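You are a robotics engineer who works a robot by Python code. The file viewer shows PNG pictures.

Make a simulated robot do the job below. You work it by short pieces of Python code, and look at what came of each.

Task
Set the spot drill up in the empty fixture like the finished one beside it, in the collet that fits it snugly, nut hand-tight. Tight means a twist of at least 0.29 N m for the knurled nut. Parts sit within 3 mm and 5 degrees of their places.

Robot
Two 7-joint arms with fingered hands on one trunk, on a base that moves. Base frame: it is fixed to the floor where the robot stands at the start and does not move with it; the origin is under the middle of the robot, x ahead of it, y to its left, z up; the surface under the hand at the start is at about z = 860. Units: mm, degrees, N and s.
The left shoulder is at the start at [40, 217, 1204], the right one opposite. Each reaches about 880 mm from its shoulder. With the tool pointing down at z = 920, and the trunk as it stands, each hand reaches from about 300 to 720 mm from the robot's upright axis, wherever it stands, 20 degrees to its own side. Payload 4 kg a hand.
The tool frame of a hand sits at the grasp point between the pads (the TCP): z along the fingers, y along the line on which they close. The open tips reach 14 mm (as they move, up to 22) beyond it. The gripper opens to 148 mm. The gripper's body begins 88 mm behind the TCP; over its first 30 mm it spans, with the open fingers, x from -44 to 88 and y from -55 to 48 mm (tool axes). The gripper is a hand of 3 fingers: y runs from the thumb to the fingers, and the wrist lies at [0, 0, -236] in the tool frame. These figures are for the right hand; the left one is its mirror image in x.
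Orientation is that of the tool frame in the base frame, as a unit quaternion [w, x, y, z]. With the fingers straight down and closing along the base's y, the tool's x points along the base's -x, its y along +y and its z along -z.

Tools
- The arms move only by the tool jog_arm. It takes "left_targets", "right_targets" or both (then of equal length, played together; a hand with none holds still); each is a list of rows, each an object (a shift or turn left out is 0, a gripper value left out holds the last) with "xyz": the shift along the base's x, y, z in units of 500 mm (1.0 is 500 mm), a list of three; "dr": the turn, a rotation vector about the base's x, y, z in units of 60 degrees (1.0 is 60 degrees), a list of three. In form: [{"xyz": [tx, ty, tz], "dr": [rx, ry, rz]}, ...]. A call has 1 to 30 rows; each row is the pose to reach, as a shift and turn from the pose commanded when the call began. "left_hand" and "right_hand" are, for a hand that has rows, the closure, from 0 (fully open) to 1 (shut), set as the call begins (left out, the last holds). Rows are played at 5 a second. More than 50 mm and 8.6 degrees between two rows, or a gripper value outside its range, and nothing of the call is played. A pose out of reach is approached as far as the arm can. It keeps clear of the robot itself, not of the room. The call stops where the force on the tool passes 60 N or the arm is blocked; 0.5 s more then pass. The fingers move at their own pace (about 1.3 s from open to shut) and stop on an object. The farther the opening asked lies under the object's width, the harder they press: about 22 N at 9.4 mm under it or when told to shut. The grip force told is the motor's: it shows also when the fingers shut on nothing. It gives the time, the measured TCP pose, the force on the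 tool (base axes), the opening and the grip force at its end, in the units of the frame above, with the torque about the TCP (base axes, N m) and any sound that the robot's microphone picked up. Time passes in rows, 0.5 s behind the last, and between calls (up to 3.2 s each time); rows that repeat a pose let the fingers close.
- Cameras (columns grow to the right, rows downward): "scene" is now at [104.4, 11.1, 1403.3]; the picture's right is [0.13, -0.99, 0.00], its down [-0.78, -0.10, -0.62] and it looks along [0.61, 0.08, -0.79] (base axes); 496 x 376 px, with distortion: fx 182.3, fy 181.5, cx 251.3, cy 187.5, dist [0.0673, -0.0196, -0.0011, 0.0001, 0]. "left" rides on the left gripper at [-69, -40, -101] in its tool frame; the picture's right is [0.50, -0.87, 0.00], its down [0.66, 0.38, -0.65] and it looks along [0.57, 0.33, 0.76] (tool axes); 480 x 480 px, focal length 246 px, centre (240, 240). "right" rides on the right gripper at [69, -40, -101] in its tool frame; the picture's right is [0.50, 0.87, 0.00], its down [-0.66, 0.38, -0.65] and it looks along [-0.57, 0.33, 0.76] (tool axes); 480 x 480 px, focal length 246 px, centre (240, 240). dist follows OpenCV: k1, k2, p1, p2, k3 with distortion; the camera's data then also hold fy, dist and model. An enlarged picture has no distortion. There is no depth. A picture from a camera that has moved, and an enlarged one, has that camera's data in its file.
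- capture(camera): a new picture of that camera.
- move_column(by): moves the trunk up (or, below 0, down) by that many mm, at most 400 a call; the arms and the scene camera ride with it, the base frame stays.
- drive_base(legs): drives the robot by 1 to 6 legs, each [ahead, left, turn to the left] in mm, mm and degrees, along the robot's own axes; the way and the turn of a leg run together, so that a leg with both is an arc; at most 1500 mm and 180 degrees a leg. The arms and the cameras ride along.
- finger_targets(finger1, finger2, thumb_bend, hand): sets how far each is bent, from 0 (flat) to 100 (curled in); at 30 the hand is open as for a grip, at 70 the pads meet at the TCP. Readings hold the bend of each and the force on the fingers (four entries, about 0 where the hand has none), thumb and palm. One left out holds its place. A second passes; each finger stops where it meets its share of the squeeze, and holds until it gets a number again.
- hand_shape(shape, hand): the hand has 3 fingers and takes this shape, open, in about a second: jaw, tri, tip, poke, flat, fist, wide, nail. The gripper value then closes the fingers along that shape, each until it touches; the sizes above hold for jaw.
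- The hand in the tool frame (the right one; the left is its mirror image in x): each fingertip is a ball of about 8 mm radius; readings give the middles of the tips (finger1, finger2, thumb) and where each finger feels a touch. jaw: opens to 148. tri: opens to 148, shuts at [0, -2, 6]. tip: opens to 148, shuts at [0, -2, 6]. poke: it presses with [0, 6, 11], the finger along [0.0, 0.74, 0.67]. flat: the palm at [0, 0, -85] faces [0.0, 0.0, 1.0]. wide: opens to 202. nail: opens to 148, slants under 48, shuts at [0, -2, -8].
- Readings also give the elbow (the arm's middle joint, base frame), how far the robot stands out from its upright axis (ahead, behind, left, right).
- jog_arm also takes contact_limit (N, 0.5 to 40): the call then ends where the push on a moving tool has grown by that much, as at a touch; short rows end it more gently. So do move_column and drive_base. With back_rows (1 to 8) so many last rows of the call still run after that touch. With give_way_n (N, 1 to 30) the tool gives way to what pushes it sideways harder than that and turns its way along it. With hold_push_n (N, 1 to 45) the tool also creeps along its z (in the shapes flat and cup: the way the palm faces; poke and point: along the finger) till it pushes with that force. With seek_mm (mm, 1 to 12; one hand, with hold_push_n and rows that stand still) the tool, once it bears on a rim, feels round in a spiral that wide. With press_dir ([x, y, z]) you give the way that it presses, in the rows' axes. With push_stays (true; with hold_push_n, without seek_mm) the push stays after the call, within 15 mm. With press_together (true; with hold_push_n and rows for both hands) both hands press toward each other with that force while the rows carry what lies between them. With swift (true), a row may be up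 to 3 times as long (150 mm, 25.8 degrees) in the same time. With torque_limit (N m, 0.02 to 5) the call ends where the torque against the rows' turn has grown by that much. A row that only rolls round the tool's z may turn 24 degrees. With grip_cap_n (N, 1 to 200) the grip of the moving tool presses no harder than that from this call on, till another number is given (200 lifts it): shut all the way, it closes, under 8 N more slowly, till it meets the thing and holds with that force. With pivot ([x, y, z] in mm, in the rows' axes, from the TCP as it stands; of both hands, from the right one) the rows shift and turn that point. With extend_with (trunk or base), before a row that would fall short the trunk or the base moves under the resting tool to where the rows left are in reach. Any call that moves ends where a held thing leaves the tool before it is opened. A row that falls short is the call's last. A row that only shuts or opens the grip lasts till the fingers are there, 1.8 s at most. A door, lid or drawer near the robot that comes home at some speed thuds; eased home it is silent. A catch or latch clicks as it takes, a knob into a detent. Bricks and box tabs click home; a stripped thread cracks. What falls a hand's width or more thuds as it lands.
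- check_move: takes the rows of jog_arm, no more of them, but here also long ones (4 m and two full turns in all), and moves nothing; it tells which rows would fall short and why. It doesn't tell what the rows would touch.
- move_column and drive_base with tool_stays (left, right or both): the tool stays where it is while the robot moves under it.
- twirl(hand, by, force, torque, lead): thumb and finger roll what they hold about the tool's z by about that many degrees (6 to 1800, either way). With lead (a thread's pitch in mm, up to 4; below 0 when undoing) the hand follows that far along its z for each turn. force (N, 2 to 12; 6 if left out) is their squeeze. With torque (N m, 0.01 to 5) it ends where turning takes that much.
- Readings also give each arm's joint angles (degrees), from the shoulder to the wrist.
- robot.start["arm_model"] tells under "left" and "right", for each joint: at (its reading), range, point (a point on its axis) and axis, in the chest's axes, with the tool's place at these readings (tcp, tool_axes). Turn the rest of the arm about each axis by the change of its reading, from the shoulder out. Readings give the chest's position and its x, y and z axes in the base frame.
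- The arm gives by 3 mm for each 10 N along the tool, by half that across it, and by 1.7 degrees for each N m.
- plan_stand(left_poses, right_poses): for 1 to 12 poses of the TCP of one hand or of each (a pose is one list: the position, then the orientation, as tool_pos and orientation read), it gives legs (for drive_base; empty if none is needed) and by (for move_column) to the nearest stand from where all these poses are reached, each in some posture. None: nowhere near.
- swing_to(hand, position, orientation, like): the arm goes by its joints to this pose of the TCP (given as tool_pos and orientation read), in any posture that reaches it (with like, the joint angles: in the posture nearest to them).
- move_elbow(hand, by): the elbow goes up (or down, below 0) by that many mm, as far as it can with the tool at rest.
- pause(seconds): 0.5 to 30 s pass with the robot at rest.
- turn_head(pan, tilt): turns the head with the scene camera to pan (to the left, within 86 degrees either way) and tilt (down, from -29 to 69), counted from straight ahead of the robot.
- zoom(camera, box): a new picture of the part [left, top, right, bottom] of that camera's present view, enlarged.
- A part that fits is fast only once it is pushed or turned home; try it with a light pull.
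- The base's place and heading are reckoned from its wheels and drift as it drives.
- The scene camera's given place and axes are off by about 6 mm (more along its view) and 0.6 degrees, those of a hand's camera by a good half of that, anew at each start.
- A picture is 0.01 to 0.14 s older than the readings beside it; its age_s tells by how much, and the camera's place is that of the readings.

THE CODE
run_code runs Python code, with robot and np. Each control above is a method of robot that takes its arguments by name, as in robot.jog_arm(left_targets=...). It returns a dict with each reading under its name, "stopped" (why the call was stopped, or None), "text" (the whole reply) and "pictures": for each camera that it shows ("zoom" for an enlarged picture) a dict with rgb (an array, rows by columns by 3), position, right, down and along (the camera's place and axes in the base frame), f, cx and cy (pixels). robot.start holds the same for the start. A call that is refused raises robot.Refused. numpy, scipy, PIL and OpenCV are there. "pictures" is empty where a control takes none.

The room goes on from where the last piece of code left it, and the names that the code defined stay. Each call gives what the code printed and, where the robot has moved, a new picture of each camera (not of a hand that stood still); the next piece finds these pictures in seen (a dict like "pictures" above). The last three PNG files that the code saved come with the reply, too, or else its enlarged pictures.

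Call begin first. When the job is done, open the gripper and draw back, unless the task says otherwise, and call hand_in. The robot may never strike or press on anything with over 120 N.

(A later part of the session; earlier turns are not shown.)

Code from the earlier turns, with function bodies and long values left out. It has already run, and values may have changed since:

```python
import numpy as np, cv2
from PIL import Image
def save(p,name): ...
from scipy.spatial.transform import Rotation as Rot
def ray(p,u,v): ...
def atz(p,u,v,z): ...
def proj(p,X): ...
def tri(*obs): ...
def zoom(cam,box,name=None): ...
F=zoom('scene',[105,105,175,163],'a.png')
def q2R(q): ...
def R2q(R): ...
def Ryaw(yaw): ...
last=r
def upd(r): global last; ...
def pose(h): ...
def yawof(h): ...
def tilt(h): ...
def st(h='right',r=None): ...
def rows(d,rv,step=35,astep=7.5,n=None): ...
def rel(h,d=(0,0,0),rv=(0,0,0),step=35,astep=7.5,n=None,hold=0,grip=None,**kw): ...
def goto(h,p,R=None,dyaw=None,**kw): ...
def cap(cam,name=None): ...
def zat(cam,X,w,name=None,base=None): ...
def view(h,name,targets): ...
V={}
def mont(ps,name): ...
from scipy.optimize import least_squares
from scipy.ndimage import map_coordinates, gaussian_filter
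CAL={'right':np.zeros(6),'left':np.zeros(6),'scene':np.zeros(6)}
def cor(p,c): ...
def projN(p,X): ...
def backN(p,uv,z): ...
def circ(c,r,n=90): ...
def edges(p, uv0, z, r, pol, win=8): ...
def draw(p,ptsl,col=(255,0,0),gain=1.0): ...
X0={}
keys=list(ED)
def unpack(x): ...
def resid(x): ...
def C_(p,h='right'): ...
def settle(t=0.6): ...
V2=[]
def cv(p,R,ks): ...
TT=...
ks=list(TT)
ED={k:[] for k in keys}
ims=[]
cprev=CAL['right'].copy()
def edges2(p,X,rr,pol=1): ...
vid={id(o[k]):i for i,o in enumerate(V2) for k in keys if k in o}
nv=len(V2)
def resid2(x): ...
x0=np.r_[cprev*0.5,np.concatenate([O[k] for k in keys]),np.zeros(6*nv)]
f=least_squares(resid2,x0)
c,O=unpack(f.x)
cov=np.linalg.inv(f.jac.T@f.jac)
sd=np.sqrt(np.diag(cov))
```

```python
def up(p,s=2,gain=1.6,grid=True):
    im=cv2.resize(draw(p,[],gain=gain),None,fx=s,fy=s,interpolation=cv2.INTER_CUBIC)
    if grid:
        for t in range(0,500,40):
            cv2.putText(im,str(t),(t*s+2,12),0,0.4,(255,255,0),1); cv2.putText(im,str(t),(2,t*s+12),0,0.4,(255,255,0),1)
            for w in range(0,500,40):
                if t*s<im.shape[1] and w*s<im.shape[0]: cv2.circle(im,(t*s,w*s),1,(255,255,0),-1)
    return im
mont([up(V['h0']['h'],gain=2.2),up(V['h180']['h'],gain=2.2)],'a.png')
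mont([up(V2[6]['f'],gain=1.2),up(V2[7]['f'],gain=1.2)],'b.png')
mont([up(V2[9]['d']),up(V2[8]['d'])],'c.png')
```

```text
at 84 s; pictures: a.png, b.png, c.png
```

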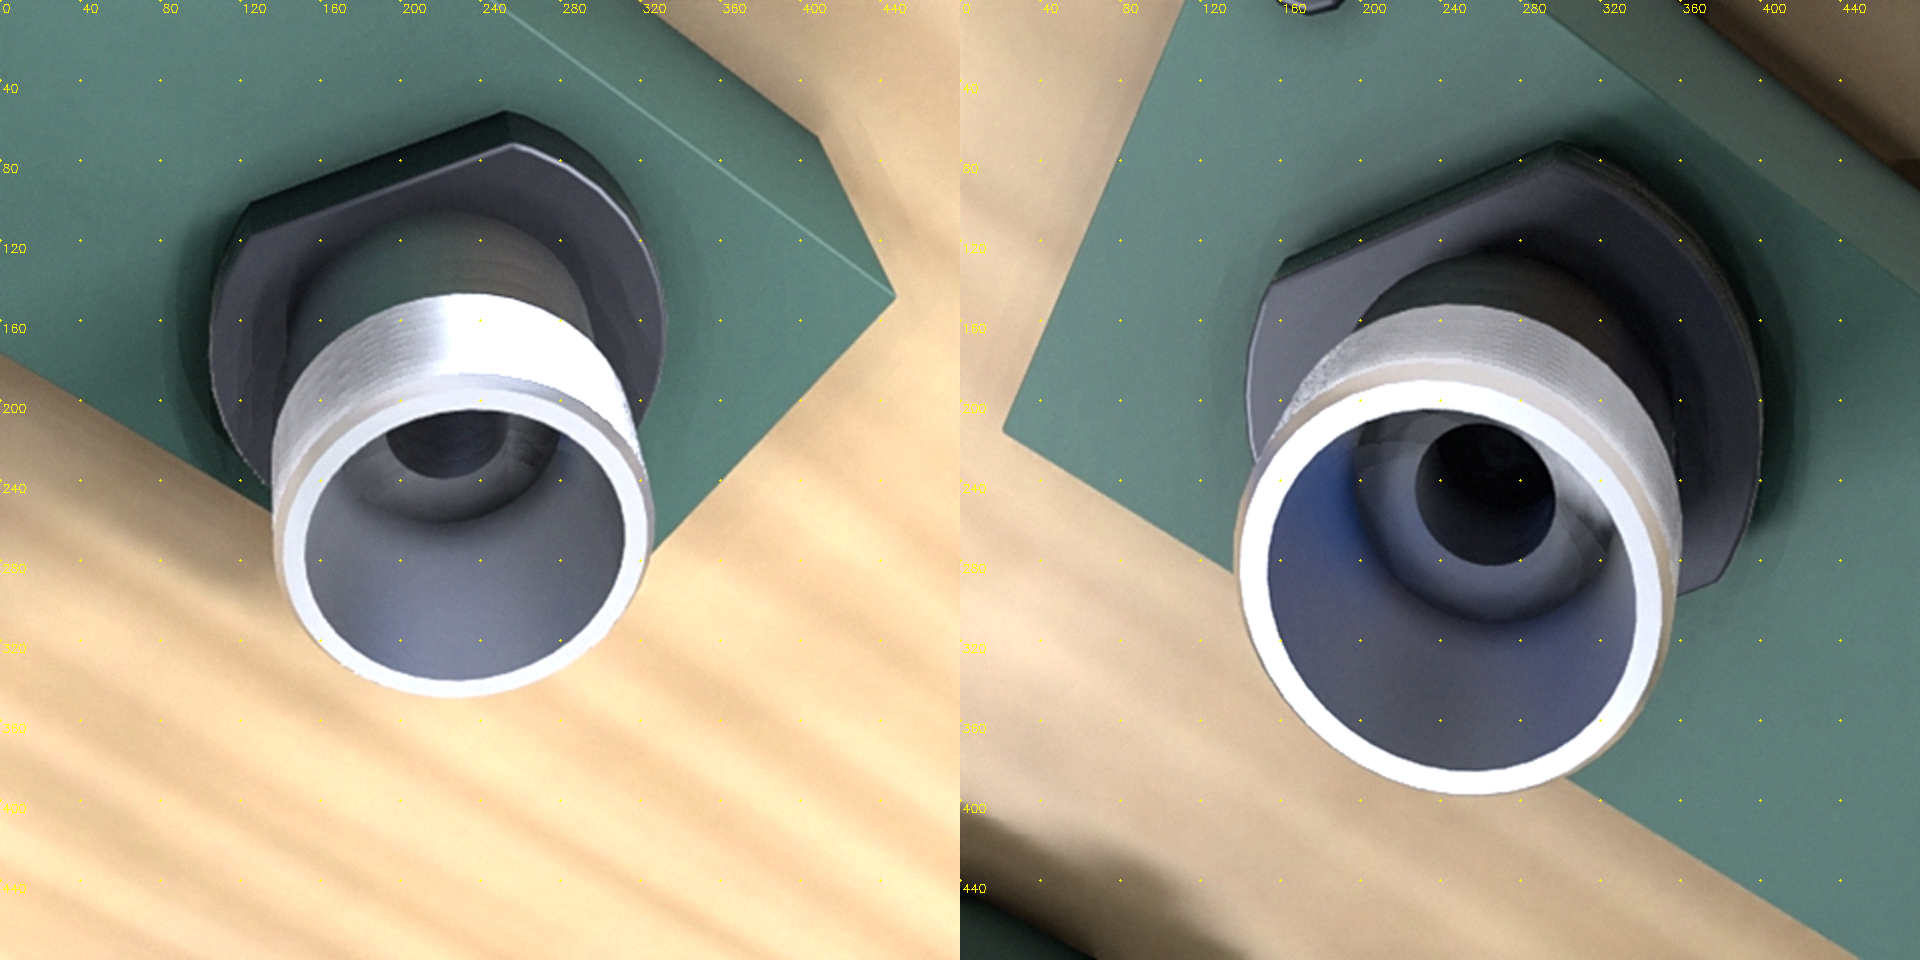

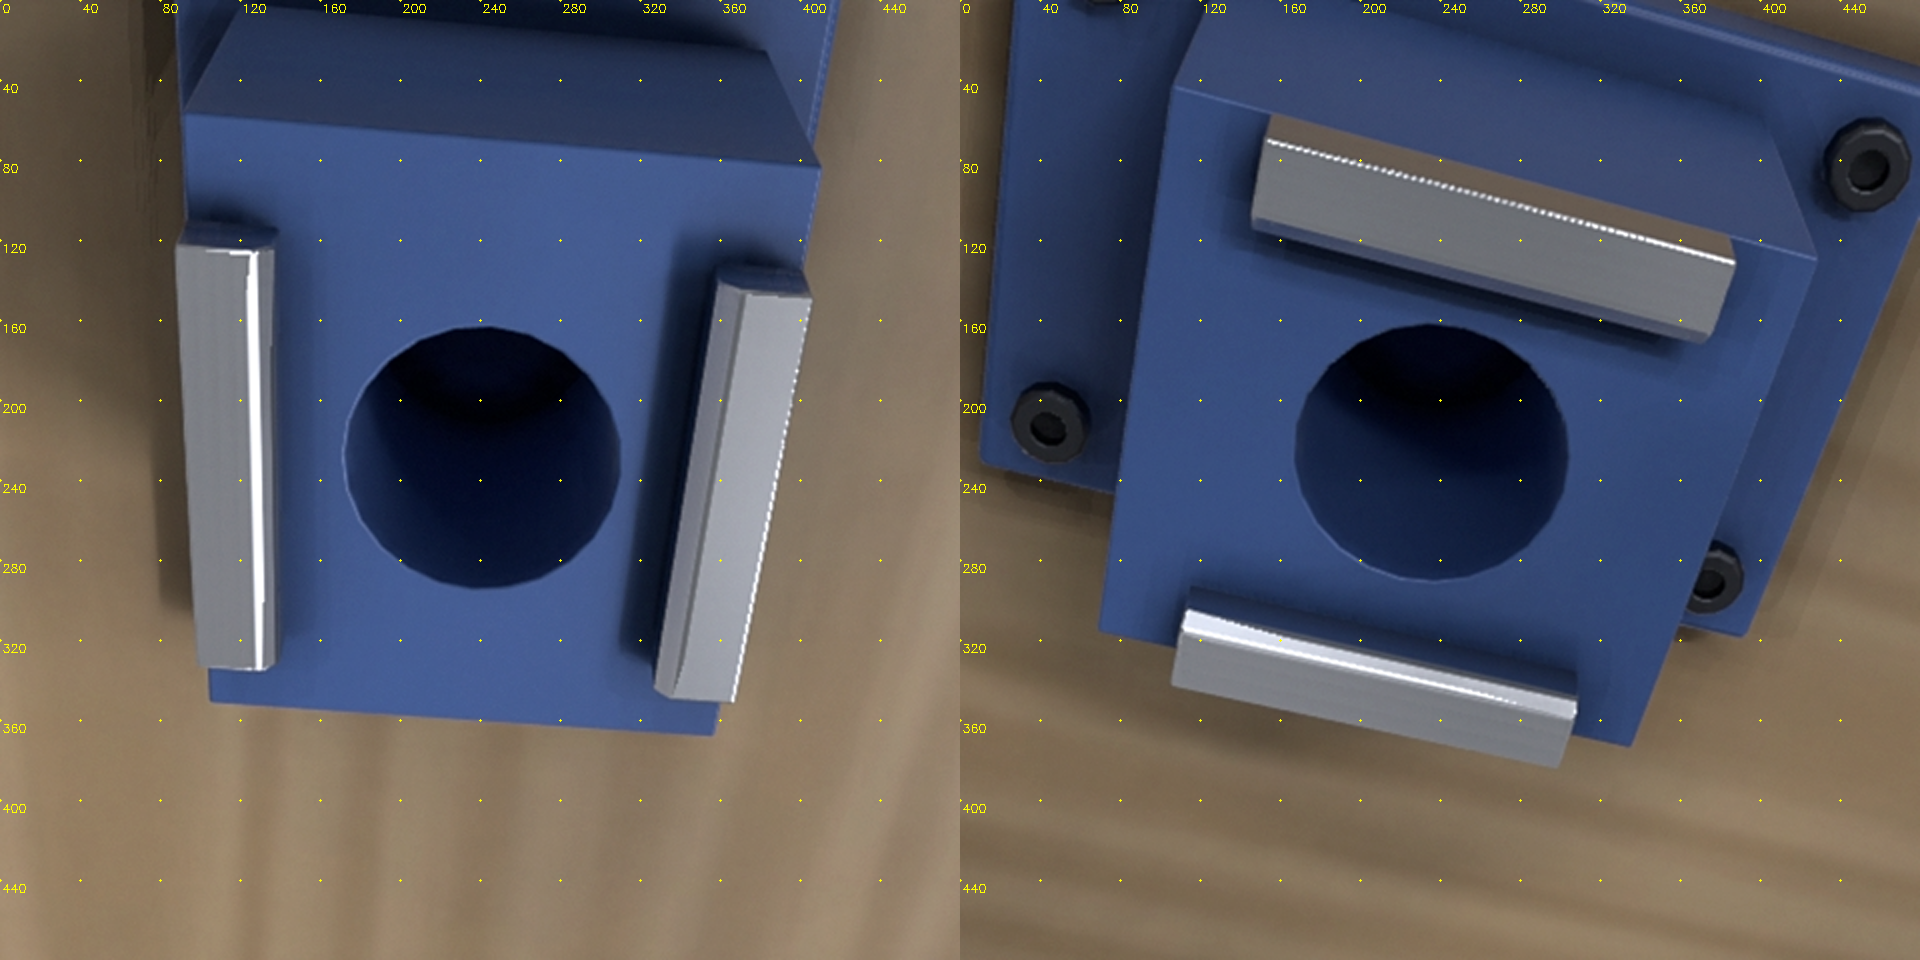

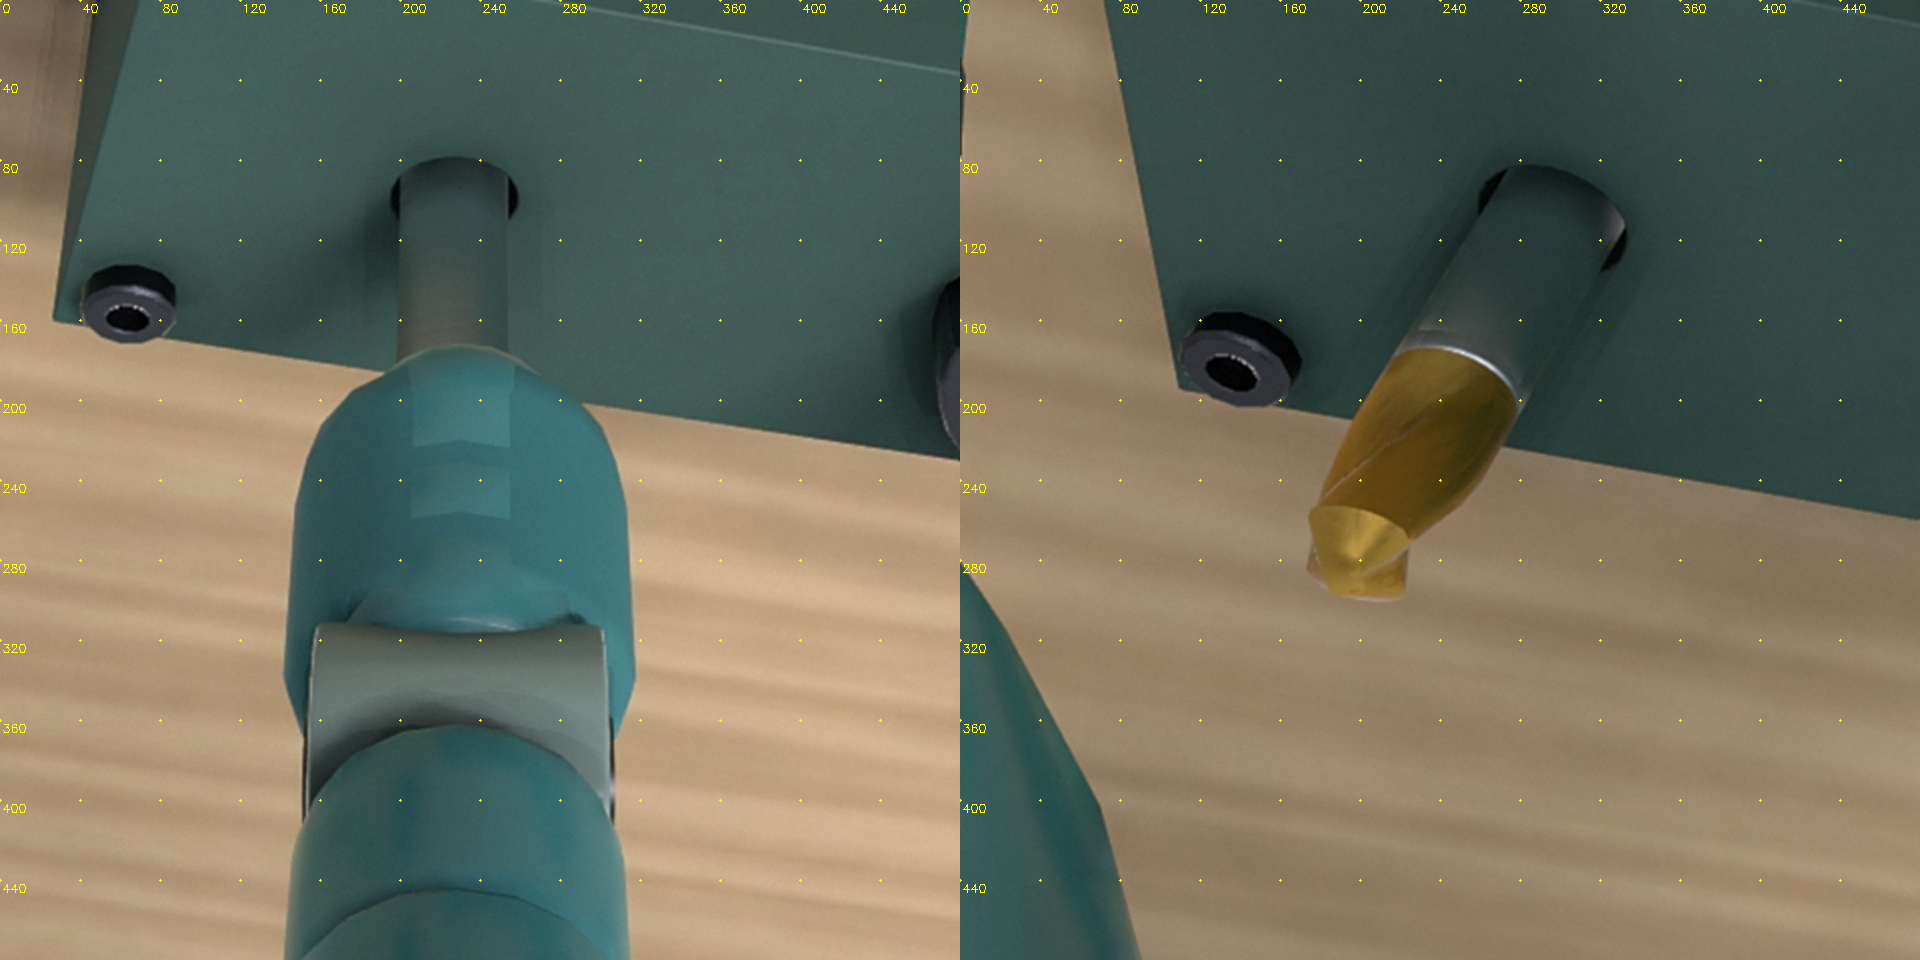

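```python
def ang(a,b): return np.degrees(np.arctan2(b[1]-a[1],b[0]-a[0]))
# block top height via corner + drill hole
h0=C_(V['h0']['h']);h180=C_(V['h180']['h'])
print('drill hole',tri((C_(V2[9]['d']),227.5,99),(C_(V2[8]['d']),296.5,110),(C_(V2[10]['d']),277,151)))
print('drill tip',tri((C_(V2[8]['d']),197,288),(C_(V2[10]['d']),205,252)))
for z in (908,911,914):
    a=backN(h0,[[126,101],[253,55]],z); b=backN(h180,[[162,129],[299,70]],z)
    print(z,a.round(1).tolist(),ang(*a),b.round(1).tolist(),ang(*b))
for z in (918,920,922):
    a=backN(h0,[[124,117],[257,71]],z); b=backN(h180,[[155,143],[299,81]],z)
    print(z,a.round(1).tolist(),ang(*a),b.round(1).tolist(),ang(*b))
f6=C_(V2[6]['f']);f7=C_(V2[7]['f'])
a=backN(f6,[[92.5,56],[410,83],[357,367],[105,351]],O['f'][2]); print(a.round(1),[ang(a[i],a[(i+1)%4]) for i in range(4)])
a=backN(f7,[[107,43],[427.5,129],[335,373],[69.5,315]],O['f'][2]); print(a.round(1),[ang(a[i],a[(i+1)%4]) for i in range(4)])
print('jaw top',tri((f6,405,148),(f7,154,70)),tri((f6,367,351),(f7,387,131)),tri((f6,88,123),(f7,106,342)))
print('jaw inner base',backN(f7,[[115,293],[308,336]],O['f'][2]),backN(f6,[[360,134]],O['f'][2]))
p=C_(V2[9]['d']); X=np.array([579,31,920.]); d=(X-p['position'])@p['along']; print('drill dia',(254.3-200)*d/p['f'],'hole',(259-195.5)*d/p['f'])
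g0=C_(V['g0']['gt']);g1=C_(V['f0']['g']);g2=C_(V['g0']['g'])
print('fin tip',tri((g0,227,374),(g1,301,478),(F,135,68)))
print('fin collet',tri((g0,211,193),(g1,272,354),(F,170,127)))
```

```text
drill hole (array([579.3,  29.9, 913. ]), [1.1, 0.7, 1.0])
drill tip (array([577.8,  32.1, 964.6]), [0.1, 0.1])
908 [[586.8, 89.9, 908.0], [562.4, 109.7, 908.0]] 140.97387449458085 [[586.4, 143.3, 908.0], [610.9, 123.3, 908.0]] -39.28559570272069
911 [[585.6, 89.2, 911.0], [561.5, 108.7, 911.0]] 140.97387449458094 [[587.4, 143.1, 911.0], [611.6, 123.3, 911.0]] -39.28559570272077
914 [[584.5, 88.5, 914.0], [560.6, 107.8, 914.0]] 140.97387449458103 [[588.4, 142.9, 914.0], [612.3, 123.4, 914.0]] -39.28559570272056
918 [[586.5, 89.2, 918.0], [562.1, 109.5, 918.0]] 140.2966528764947 [[586.5, 142.9, 918.0], [611.5, 122.6, 918.0]] -39.17314282885465
920 [[585.7, 88.7, 920.0], [561.5, 108.8, 920.0]] 140.29665287649476 [[587.2, 142.7, 920.0], [612.0, 122.6, 920.0]] -39.17314282885469
922 [[584.9, 88.2, 922.0], [560.9, 108.2, 922.0]] 140.29665287649482 [[587.9, 142.6, 922.0], [612.4, 122.6, 922.0]] -39.17314282885457
[[561.3 304.3 923.6]
 [498.3 308.9 923.6]
 [502.9 376.1 923.6]
 [566.4 371.8 923.6]] [np.float64(175.8595237222741), np.float64(86.09354067850647), np.float64(-3.87955903393534), np.float64(-94.30799707757471)]
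[[498.1 307.3 923.6]
 [502.9 374.2 923.6]
 [566.1 369.9 923.6]
 [561.3 302.7 923.6]] [np.float64(85.91513177493728), np.float64(-3.88390527117702), np.float64(-94.0861159773269), np.float64(175.9019303053676)]
jaw top (array([499. , 317.9, 932.9]), [0.6, 0.6]) (array([502. , 364.5, 933.4]), [0.7, 0.7]) (array([561.4, 313.3, 933.4]), [0.7, 0.7])
jaw inner base [[553.30610237 313.11399034 923.58145113]
 [556.63735886 360.75618888 923.58145113]] [[507.38708089 318.83322111 923.58145113]]
drill dia 11.87091834487393 hole 13.882197327799158
fin tip (array([ 673.1,  557.8, 1026.3]), [1.9, 0.7, 2.4])
fin collet (array([668.4, 553.4, 990. ]), [1.7, 1.0, 2.7])
at 84 s; pictures: none, as the robot has not moved
```

```python
CMD={}
def sync(h): CMD[h]=list(pose(h))
sync('right'); sync('left')
LOG=[]
def mv(h,p=None,R=None,d=None,rv=None,quiet=False,**kw):
    p0,Rc=CMD[h]
    if d is None: d=np.zeros(3) if p is None else np.array(p,float)-p0
    if rv is None: rv=np.zeros(3) if R is None else np.degrees((R*Rc.inv()).as_rotvec())
    d=np.array(d,float); rv=np.array(rv,float)
    r=rel(h,d,rv,**kw)
    CMD[h]=[p0+d,Rot.from_rotvec(np.radians(rv))*Rc]
    pm,Rm=pose(h); e=pm-CMD[h][0]; er=np.degrees((Rm*CMD[h][1].inv()).as_rotvec())
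    LOG.append((h,e,er))
    if not quiet: st(h); print('     err',e.round(1),er.round(2))
    return r
for g,yw in ((0.3,10),(0.5,20),(0.6,30),(0.7,40),(0.8,50),(0.9,60),(0.55,70)):
    mv('right',[586.7,114.5,1030],Ryaw(yw),grip=g,hold=4); print('   ',g,last['right_fingertips'],last['right_bend'])
print(np.mean([l[1] for l in LOG],0),np.std([l[1] for l in LOG],0),np.mean([l[2] for l in LOG],0),np.std([l[2] for l in LOG],0))
```

```text
right t 85.5 pos [588.1, 114.6, 1032.7] yaw 9.8 tilt [ 0.03 -0.34] F [0.2, 1.2, -0.8] T [0.0, 0.0, 0.01] open 102.8 grip 0.0 j7 79.5 stop None
     err [1.4 0.1 2.7] [-0.34 -0.03 -0.24]
    0.3 [[51.5, 29.0, 5.2], [-51.5, 28.6, 5.5], [-0.9, -59.7, 6.3]] [43.0, 43.0, 42.0]
right t 86.9 pos [588.5, 113.6, 1031.3] yaw 19.8 tilt [ 0.06 -0.34] F [-0.1, 0.0, 0.4] T [0.01, 0.0, 0.01] open 73.3 grip 0.0 j7 69.8 stop None
     err [ 1.8 -0.9  1.3] [-0.34 -0.06 -0.19]
    0.5 [[38.5, 22.1, 6.2], [-39.1, 22.5, 6.1], [0.4, -45.0, 6.2]] [50.0, 50.0, 50.0]
right t 88.2 pos [588.3, 115.4, 1031.6] yaw 29.8 tilt [-0.24 -0.42] F [0.1, 0.5, 0.2] T [-0.05, 0.02, 0.0] open 60.5 grip 0.1 j7 60.5 stop None
     err [1.6 0.9 1.6] [-0.42  0.24 -0.2 ]
    0.6 [[31.9, 18.5, 5.1], [-31.3, 19.4, 4.9], [-0.5, -37.5, 6.2]] [54.0, 54.0, 54.0]
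right t 89.7 pos [588.1, 115.0, 1032.1] yaw 39.9 tilt [-0.21 -0.44] F [0.6, 0.2, -0.7] T [-0.02, -0.01, -0.06] open 45.3 grip 0.1 j7 50.7 stop None
     err [1.4 0.5 2.1] [-0.44  0.21 -0.12]
    0.7 [[26.1, 14.6, 6.4], [-25.8, 16.0, 5.9], [-0.1, -30.1, 6.0]] [58.0, 58.0, 57.0]
right t 90.9 pos [588.5, 115.2, 1031.6] yaw 49.8 tilt [ 0.04 -0.36] F [0.2, 0.4, 0.1] T [0.01, 0.03, 0.03] open 29.5 grip 0.0 j7 41.6 stop None
     err [1.8 0.7 1.6] [-0.36 -0.04 -0.2 ]
    0.8 [[18.5, 10.9, 5.5], [-18.9, 11.0, 6.2], [-0.3, -22.8, 5.3]] [62.0, 62.0, 62.0]
right t 92.2 pos [588.3, 115.1, 1031.7] yaw 59.7 tilt [-0.03 -0.41] F [-0.3, 0.5, -0.3] T [-0.02, 0.04, 0.03] open 14.0 grip 0.1 j7 31.9 stop None
     err [1.6 0.6 1.7] [-0.41  0.03 -0.25]
    0.9 [[12.8, 6.8, 5.2], [-11.7, 6.9, 4.7], [0.3, -14.7, 5.5]] [67.0, 67.0, 66.0]
right t 93.5 pos [586.8, 115.6, 1031.2] yaw 69.9 tilt [-0.22 -0.29] F [-0.6, 0.3, -0.4] T [0.01, 0.0, 0.02] open 66.1 grip 0.1 j7 22.2 stop None
     err [0.1 1.1 1.2] [-0.29  0.22 -0.11]
    0.55 [[35.0, 20.4, 5.4], [-34.3, 19.3, 6.5], [0.0, -41.3, 6.3]] [52.0, 52.0, 52.0]
[1.38571429 0.42857143 1.74285714] [0.54623012 0.61577892 0.47466422] [-0.37233581  0.07999169 -0.18933764] [0.04993879 0.12536891 0.05136626]
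at 94 s; pictures: scene, right
```

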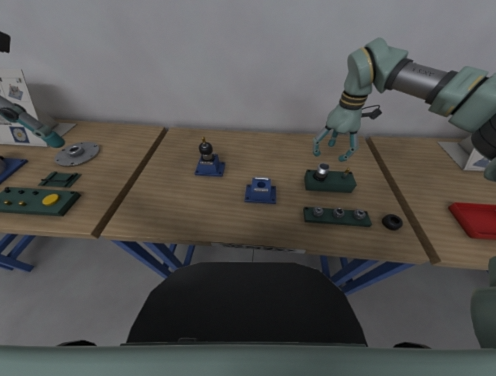

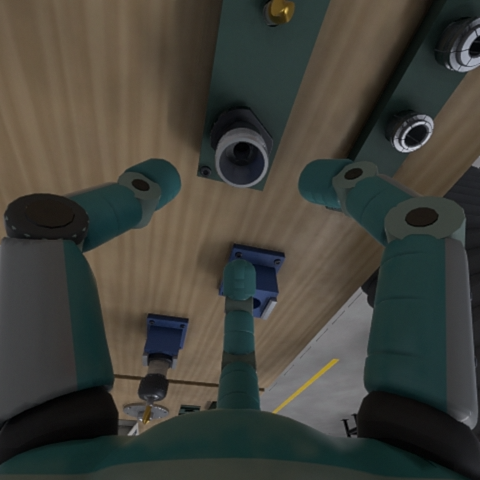

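```python
def fixcmd(h,n=6):
    L=[l for l in LOG if l[0]==h][-n:]
    e=np.mean([l[1] for l in L],0); er=np.mean([l[2] for l in L],0)
    CMD[h]=[CMD[h][0]+e,Rot.from_rotvec(np.radians(er))*CMD[h][1]]
    LOG[:]=[l for l in LOG if l[0]!=h]; print('fix',e.round(2),er.round(2))
fixcmd('right',7)
HX=O['h'][:2]
mv('right',[*HX,1000],Ryaw(110.5),grip=0.5,hold=2)
mv('right',[*HX,959],step=12,hold=2,contact_limit=6)
P=cap('right'); 
E,c_,rr,b=edges2(C_(zat('right',O['h'][:3],160,'a.png',P)),O['h'][:3],16.5); print(c_,rr,b)
```

```text
fix [1.39 0.43 1.74] [-0.37  0.08 -0.19]
right t 95.3 pos [586.6, 114.5, 1000.3] yaw 110.8 tilt [-0.22  0.29] F [1.1, 0.8, 0.4] T [-0.03, 0.03, -0.03] open 73.6 grip 0.0 j7 -15.1 stop None
     err [-0.1 -0.   0.3] [0.29 0.22 0.28]
right t 97.7 pos [586.6, 115.2, 960.0] yaw 110.6 tilt [-0.31  0.36] F [0.2, 0.0, 0.1] T [0.02, 0.0, 0.01] open 73.6 grip 0.2 j7 -12.7 stop None
     err [-0.1  0.7  1. ] [0.36 0.31 0.12]
[587.76033943 115.3387335  963.68404455] 16.304556327285944 (np.float64(0.9788954274918569), -12, 0)
at 98 s; pictures: scene, right, a.png
```

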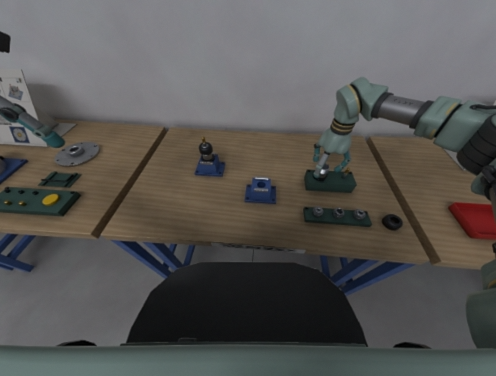

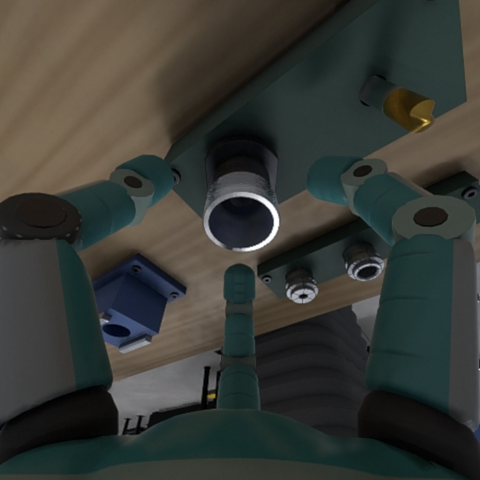

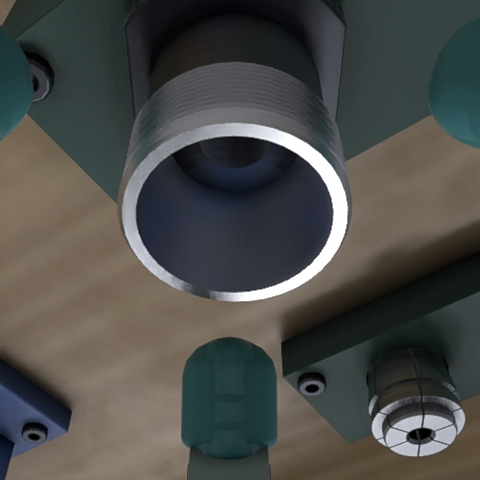

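```python
def fin(h='right'): print('   tips',last[h+'_fingertips'],'ff',last[h+'_finger forces'])
mv('right',d=[0,0,0],grip=1.0,hold=6); fin(); print(last['text'])
P=cap('right'); Zg=zoom('right',[160,120,320,280],'a.png')
```

```text
right t 101.2 pos [586.5, 113.7, 959.3] yaw 110.6 tilt [-0.31  0.36] F [-1.1, 0.5, -0.1] T [-0.02, -0.02, 0.0] open 37.2 grip 16.3 j7 -12.8 stop None
     err [-0.2 -0.8  0.3] [0.36 0.31 0.12]
   tips [[22.8, 14.0, 5.6], [-20.4, 10.8, 5.3], [-0.5, -24.9, 4.9]] ff [13.0, 11.7, 0.1, 0.0, 13.1, 0.0]
time: 101.2
left_tool_pos: [365.1, 780.8, 1224.7]
left_orientation: [-0.001, 0.0, 1.0, 0.0]
left_force: [-0.1, -0.1, 0.2]
left_mean force: [-0.09, 0.14, 0.03]
left_ft_torque: [0.03, 0.0, -0.01]
left_opening: 148.0
left_grasp_force: 0.2
left_shape: jaw
left_bend: [30.0, 30.0, 30.0]
left_finger forces: [0.0, 0.0, 0.1, 0.0, 0.0, 0.0]
left_fingertips: [[-70.8, 40.4, 6.0], [71.6, 39.9, 5.4], [0.8, -82.4, 6.1]]
left_joint angles: [140.5, 67.6, -106.8, 105.3, -125.2, 150.4, -111.5]
left_elbow: [151.2, 920.9, 1342.0]
right_tool_pos: [586.5, 113.7, 959.3]
right_orientation: [-0.001, 0.822, -0.569, -0.004]
right_force: [-1.1, 0.5, -0.1]
right_mean force: [-0.1, 0.36, -0.01]
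right_ft_torque: [-0.02, -0.02, 0.0]
right_opening: 37.2
right_grasp_force: 16.3
right_shape: jaw
right_bend: [60.0, 62.0, 60.0]
right_finger forces: [13.0, 11.7, 0.1, 0.0, 13.1, 0.0]
right_fingertips: [[22.8, 14.0, 5.6], [-20.4, 10.8, 5.3], [-0.5, -24.9, 4.9]]
right_touch: [[18.2, 9.8, 4.1], [-14.4, 8.4, 4.4], [1.5, -20.2, 4.7]]
right_joint angles: [93.0, 37.5, -99.1, 76.7, -116.6, 100.2, -12.8]
right_elbow: [346.3, -41.0, 1229.3]
right joints allow a turn about the tool's z of: [210.0, -160.0]
trunk travel left (down, up): [-387.0, 119.0]
robot x, y, heading: [2.3, 378.1, 0.0]
stands out: [673.0, 276.0, 616.0, 488.0]
chest position: [7.5, 378.4, 1215.7]
chest axes: [[1.0, -0.0002, -0.0046], [0.0002, 1.0, -0.0005], [0.0046, 0.0005, 1.0]]
head pan, tilt: [0.1, 50.0]
at 101 s; pictures: scene, right, a.png
```

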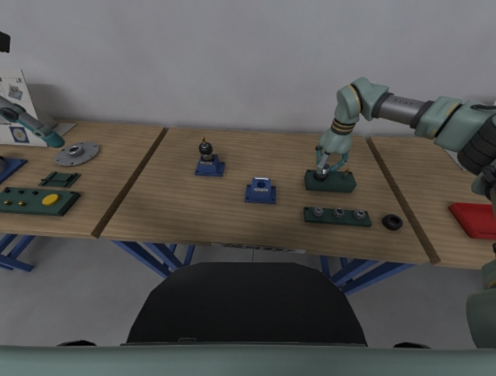

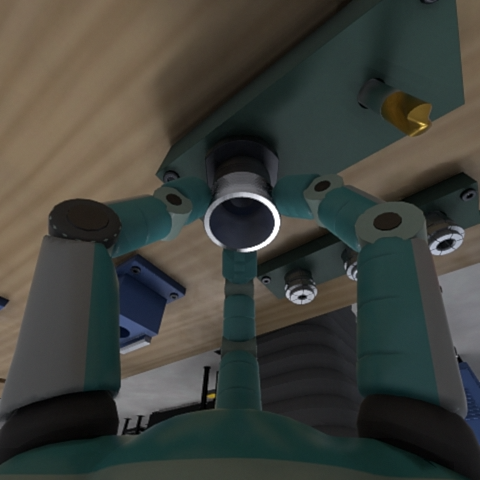

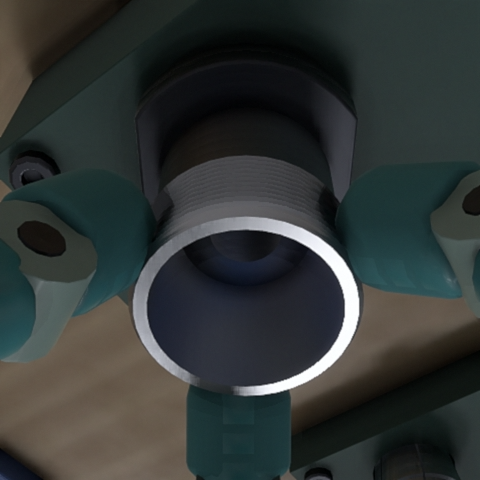

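```python
mv('right',d=[0,0,20],step=5,hold=2,contact_limit=15); print(last.get('right_mean force'))
if not last['stopped']:
    mv('right',d=[0,0,60],step=10,hold=3); print(last.get('right_mean force')); fin()
    Zg2=zoom('right',[160,120,320,280],'a.png')
    Zs=zat('scene',[587,114,1000],80,'b.png')
```

```text
right t 102.7 pos [587.1, 114.4, 980.2] yaw 110.6 tilt [-0.31  0.36] F [0.1, 0.7, -5.5] T [0.01, -0.01, 0.0] open 36.6 grip 22.2 j7 -13.7 stop None
     err [ 0.4 -0.1  1.2] [0.36 0.31 0.12]
[-0.05, -0.58, -5.63]
right t 104.5 pos [588.0, 114.0, 1040.2] yaw 110.6 tilt [-0.31  0.36] F [-0.9, 0.2, -5.9] T [0.01, 0.0, 0.01] open 36.6 grip 21.6 j7 -17.7 stop None
     err [ 1.3 -0.5  1.2] [0.36 0.31 0.12]
[-0.1, 0.08, -5.68]
   tips [[22.6, 13.1, 5.4], [-19.1, 10.9, 5.4], [-0.5, -24.9, 4.9]] ff [19.0, 16.6, 0.0, 0.1, 19.8, 0.1]
at 105 s; pictures: scene, right, a.png, b.png
```

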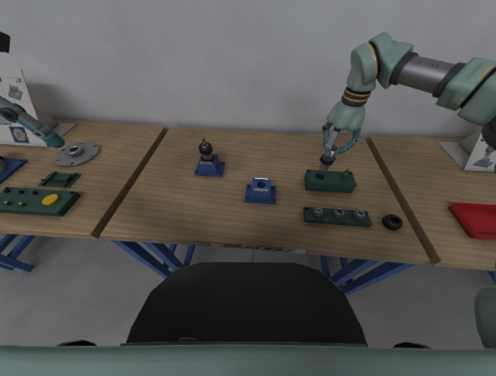

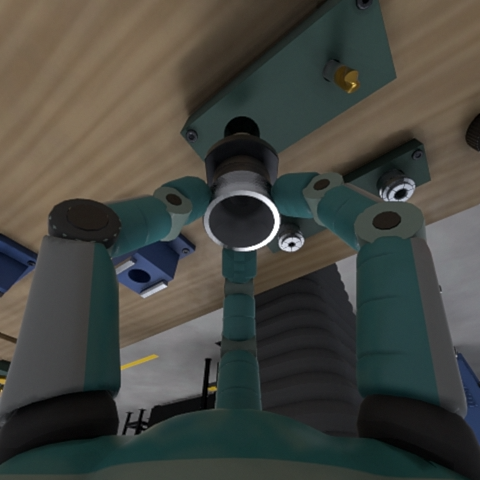

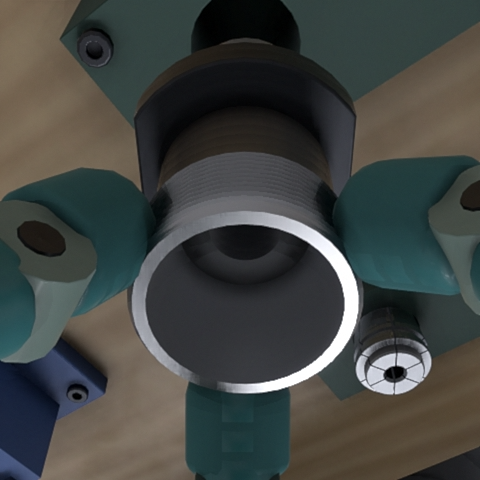

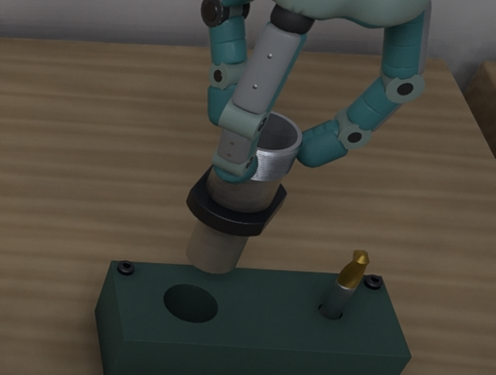

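```python
sync('left')
def Rlook(h,az,tl):
    yaw=az-150 if h=='left' else az-30
    a=np.radians(az); axis=np.array([np.sin(a),-np.cos(a),0])
    return Rot.from_rotvec(axis*np.radians(tl))*Ryaw(yaw)
RL=Rlook('left',-70,35); print(RL.as_matrix()[:,2],RL.apply([0.57,0.33,0.76]))
p0,Rc=CMD['left']
def chk(h,p,R):
    p0,Rc=CMD[h]
    return robot.check_move(**{h+'_targets':[{'xyz':list((np.array(p)-p0)/500),'dr':list(np.degrees((R*Rc.inv()).as_rotvec())/60)}]})['text']
print(chk('left',[440,640,1150],Ryaw(140)))
print(chk('left',[460,535,1020],RL))
mv('left',[440,640,1150],Ryaw(140))
print(chk('left',[460,535,1020],RL))
```

```text
[ 0.19617469 -0.53898554 -0.81915204] [ 0.33287925 -0.91688329 -0.24477834]
every row is in reach
left fingertips at the last pose, as now bent (base frame): [[359.0, 654.0, 1145.0], [468.0, 563.0, 1145.0], [492.0, 703.0, 1145.0]]
every row is in reach
left fingertips at the last pose, as now bent (base frame): [[383.0, 539.0, 992.0], [484.0, 469.0, 1063.0], [516.0, 588.0, 992.0]]
left t 109.7 pos [440.2, 641.9, 1151.1] yaw 140.0 tilt [-0.39  0.26] F [0.0, 0.0, 0.2] T [-0.01, 0.01, 0.01] open 148.0 grip 0.1 j7 56.5 stop None
     err [0.2 1.9 1.1] [0.26 0.39 0.01]
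every row is in reach
left fingertips at the last pose, as now bent (base frame): [[383.0, 539.0, 992.0], [484.0, 469.0, 1063.0], [516.0, 588.0, 992.0]]
at 110 s; pictures: scene, left
```

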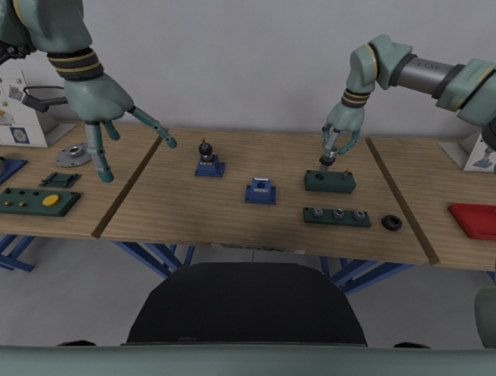

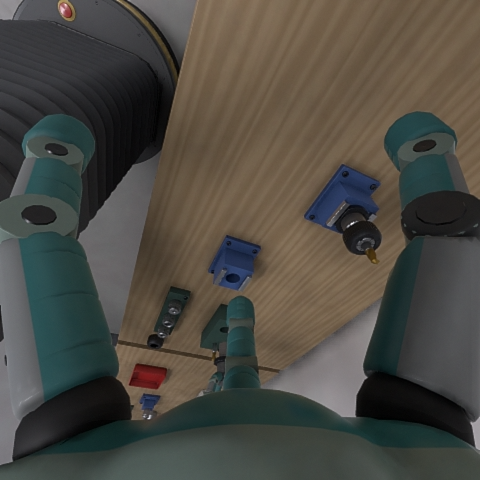

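```python
Lg0=zoom('left',[300,160,410,270])
mv('left',[455,545,1015],RL,hold=2)
FX=O['f'][:2]
mv('right',[587,114,1065],hold=0,step=20)
mv('right',[*FX,1065],Ryaw(110.5-54.6),step=25,astep=6,hold=2)
mv('right',[*FX,1035],step=10,hold=3,contact_limit=5); fin()
Zg3=zoom('right',[160,120,320,280],'a.png')
def flip(p): return np.asarray(p['rgb'] if isinstance(p,dict) else p)[::-1,::-1]
L1=zat('left',[*FX,975],120); Zs=zat('scene',[*FX,975],70,'c.png')
save({'rgb':up(L1,gain=1.3)},'b.png')
```

```text
left t 111.2 pos [452.0, 543.7, 1018.1] yaw 145.1 tilt [ 10.91 -30.74] F [0.3, 0.4, 0.5] T [-0.01, 0.02, 0.0] open 148.0 grip 0.2 j7 80.8 stop None
     err [-3.  -1.3  3.1] [ 0.2   0.32 -0.13]
right t 112.9 pos [588.2, 115.7, 1064.9] yaw 110.6 tilt [-0.31  0.36] F [-0.1, -0.3, -5.2] T [0.03, 0.02, -0.02] open 36.9 grip 21.9 j7 -19.3 stop None
     err [ 1.2  1.7 -0.1] [0.36 0.31 0.12]
right t 115.7 pos [533.9, 340.9, 1065.1] yaw 55.9 tilt [-0.11  0.2 ] F [0.1, -0.4, -5.2] T [0.03, -0.01, 0.03] open 37.1 grip 21.5 j7 62.4 stop None
     err [1.4 1.4 0.1] [0.2  0.11 0.05]
right t 118.1 pos [532.7, 338.6, 1035.0] yaw 56.1 tilt [-0.11  0.2 ] F [-0.1, 0.3, -5.7] T [0.02, 0.0, -0.01] open 37.1 grip 21.9 j7 64.4 stop None
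     err [ 0.2 -0.9  0. ] [0.2  0.11 0.15]
   tips [[23.2, 13.0, 5.0], [-19.9, 9.9, 5.3], [-0.5, -24.9, 4.9]] ff [19.3, 16.1, 0.0, 0.1, 21.6, 0.0]
at 118 s; pictures: scene, right, left, a.png, c.png, b.png
```

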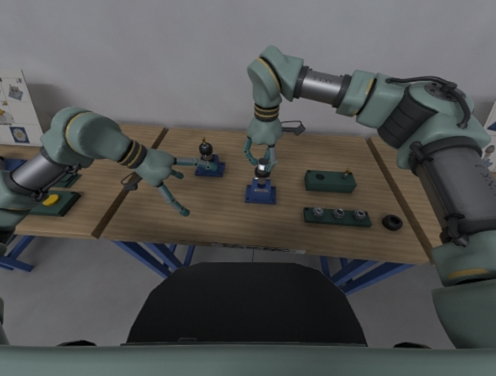

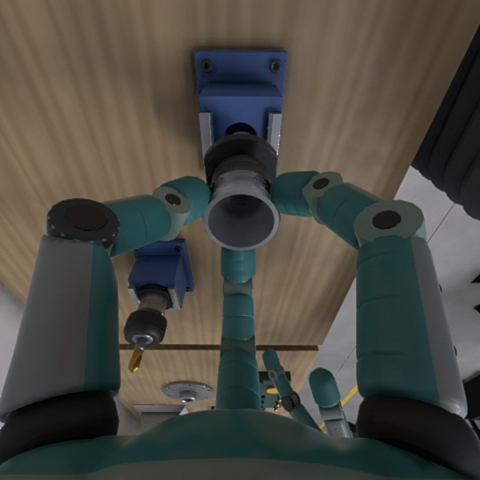

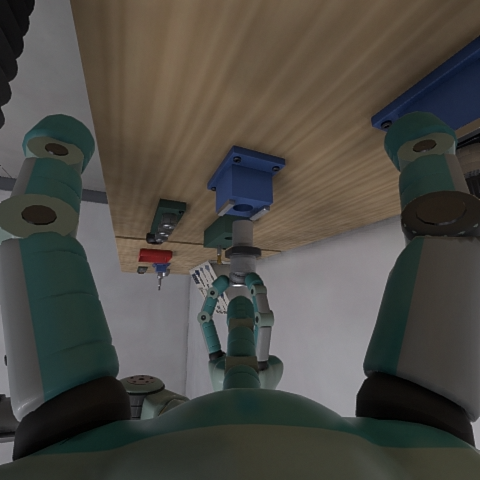

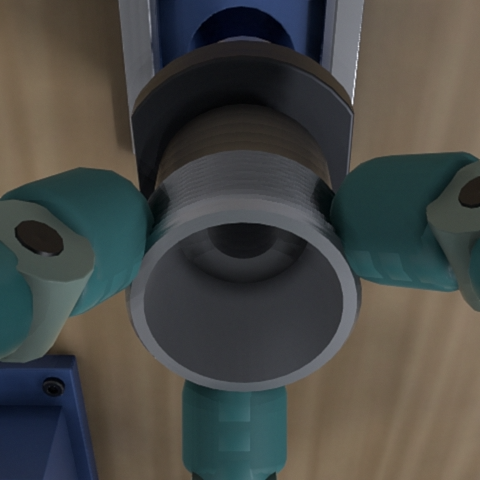

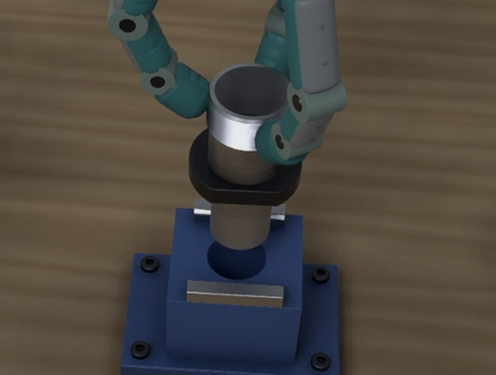

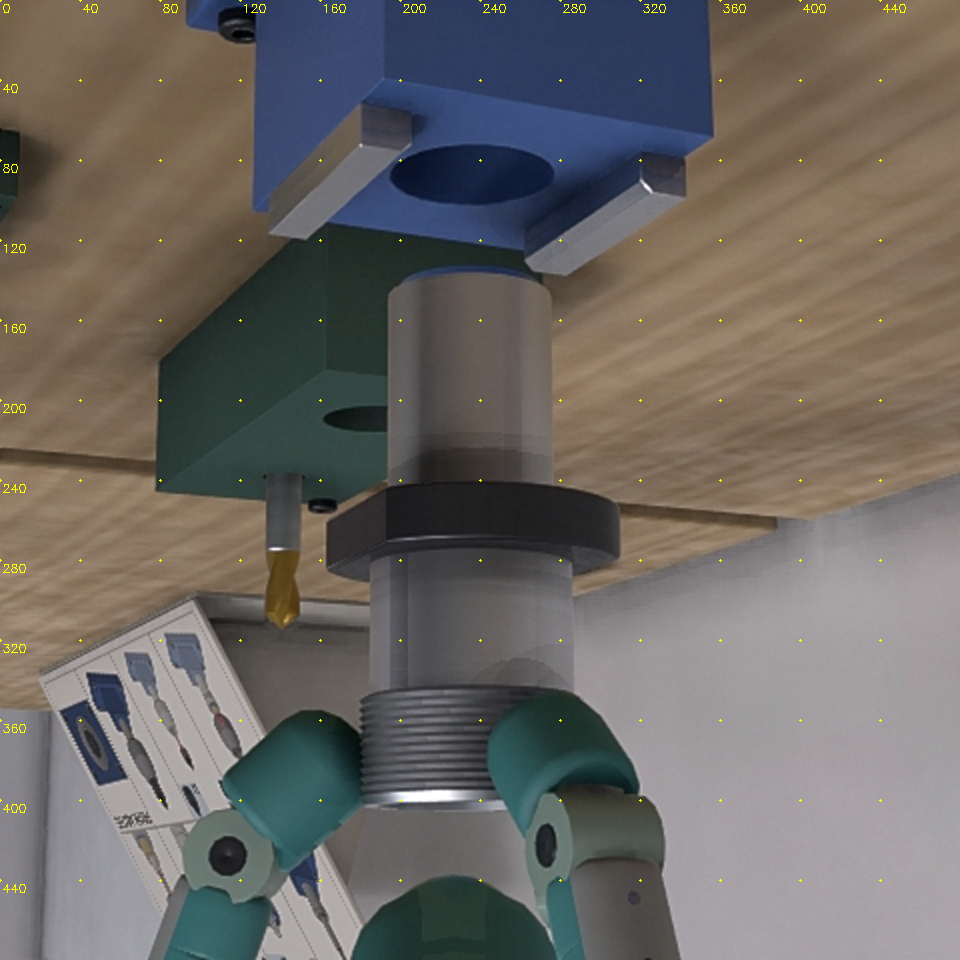

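```python
def fitknown(p,E,r,X):
    def res(x):
        W=backN(p,E,x[2]); return np.hypot(W[:,0]-x[0],W[:,1]-x[1])-r
    return least_squares(res,np.array(X,float),loss='soft_l1',f_scale=0.1).x
def fit5(p,E,r,X):
    def res(x):
        n=np.array([x[3],x[4],1.]); n/=np.linalg.norm(n)
        d=p['along']+((E[:,0]-p['cx'])/p['f'])[:,None]*p['right']+((E[:,1]-p['cy'])/p['f'])[:,None]*p['down']
        W=p['position']+d*(((x[:3]-p['position'])@n)/(d@n))[:,None]
        return np.linalg.norm(W-x[:3],axis=1)-r
    x=least_squares(res,np.r_[X,0,0],loss='soft_l1',f_scale=0.05).x
    return x[:3].round(2),np.degrees(x[3:]).round(2)
for Z,X in ((Zg,[586.7,114.5,963.7]),(Zg2,[586.7,114.5,1043.7]),(Zg3,[*FX,1039.7])):
    p=C_(Z); E,c_,rr,b=edges2(p,np.array(X),16.5); print(len(E),fitknown(p,E,16.53,X).round(2),fit5(p,E,16.53,X))
pf=C_(zat('right',O['f'][:3],110,'a.png'))
def lat(p,u,v,X):
    # sideways offset (mm, along the picture's right) of a pixel's ray from the point X
    q=projN(p,np.array(X,float))[0]; d=(np.array(X)-p['position'])@p['along']; return (u-q[0])*d/p['f'], v-q[1]
print(L1['right'])
for nm,u,v,z in (('hole',236.2,87,923.6),('shank end',235,150,950),('shank top',235,235,985),('body',236,330,1015)):
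    print(nm,lat(L1,u,v,[*FX,z]))
ov=[projN(p,circ([*FX,z],r_,200)) for z,r_ in ((1039.7,16.53),(998,27),(989,27),(951,15),(923.6,15.4))]
save({'rgb':up(draw(Zg3,ov,gain=1.5),gain=1,grid=False)},'b.png')
```

```text
83 [587.04 113.75 963.31] (array([587.04, 113.75, 963.3 ]), array([-0.  , -0.02]))
85 [ 589.03  113.17 1043.56] (array([ 590.02,  112.36, 1041.72]), array([ 158.28, -129.23]))
90 [ 532.41  337.4  1039.  ] (array([ 532.43,  337.67, 1038.62]), array([-0.03, -0.6 ]))
[ 0.9406  0.3394 -0.0036]
hole (np.float64(-1.3016048595894705), np.float64(-17.65000436662747))
shank end (np.float64(-1.7256381080636614), np.float64(-22.72680124703038))
shank top (np.float64(-1.696975070114741), np.float64(-31.91722866349312))
body (np.float64(-1.32413699238109), np.float64(-21.461439055970118))
at 118 s; pictures: a.png, b.png
```

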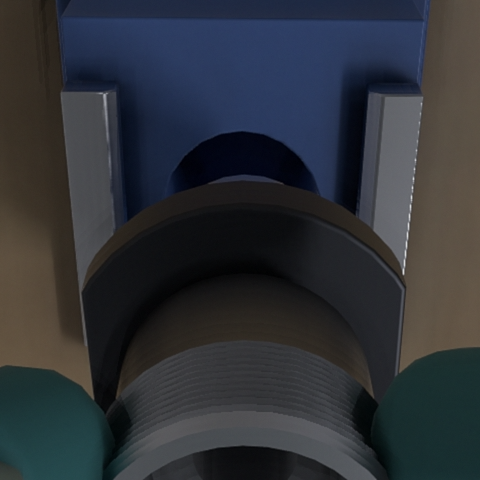

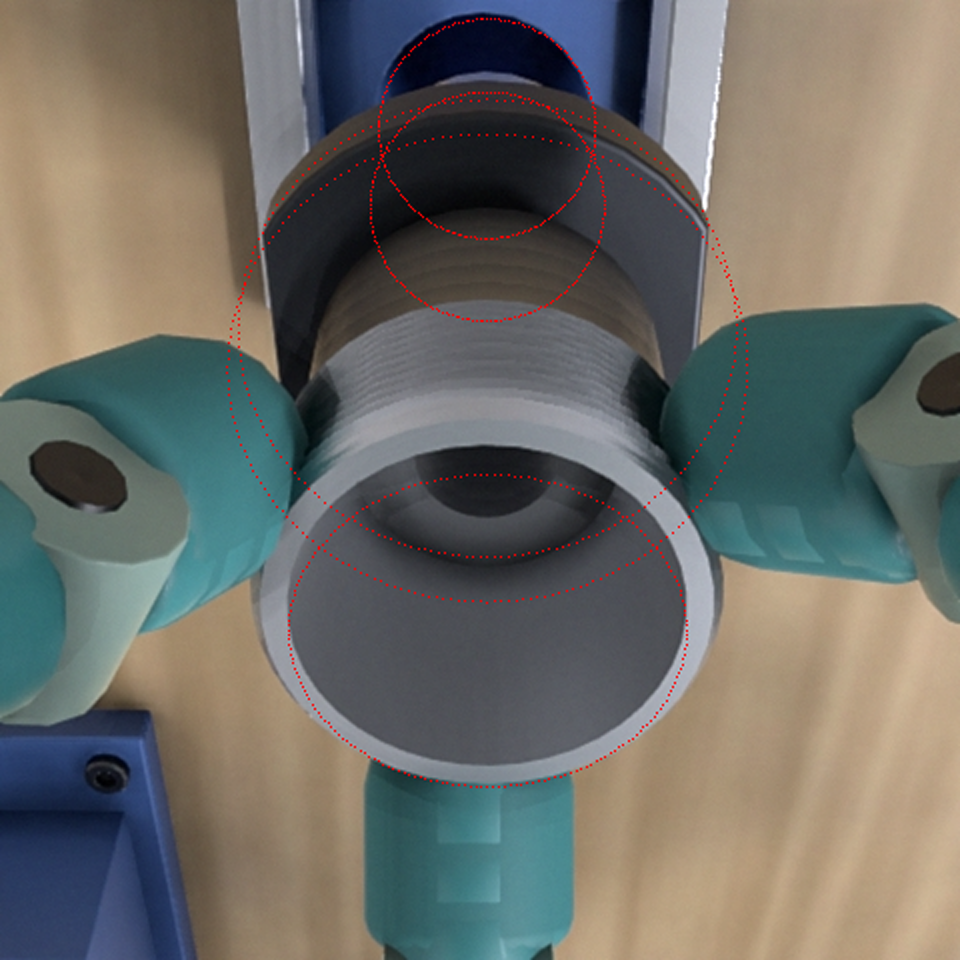

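```python
mv('right',d=[0,1.2,-18],step=6,hold=2,contact_limit=5)
if not last['stopped']:
    mv('right',d=[0,0,-20],step=3,hold=3,contact_limit=6); print(last.get('right_mean force'))
L2=zat('left',[*FX,965],120); save({'rgb':up(flip(L2),gain=1.3,grid=False)},'b.png')
Zg4=zoom('right',[160,90,320,250],'a.png')
```

```text
right t 119.5 pos [531.8, 341.1, 1016.1] yaw 56.1 tilt [-0.11  0.2 ] F [-0.6, -0.1, -5.9] T [-0.03, 0.02, 0.02] open 37.1 grip 21.7 j7 65.6 stop None
     err [-0.7  0.4 -0.9] [0.2  0.11 0.15]
right t 121.7 pos [533.4, 342.0, 998.0] yaw 56.1 tilt [-0.01  0.26] F [0.8, 0.5, -5.8] T [0.03, 0.0, 0.03] open 37.5 grip 22.0 j7 66.4 stop None
     err [0.9 1.3 1. ] [0.26 0.01 0.15]
[-0.17, -0.32, -6.07]
at 122 s; pictures: scene, right, b.png, a.png
```

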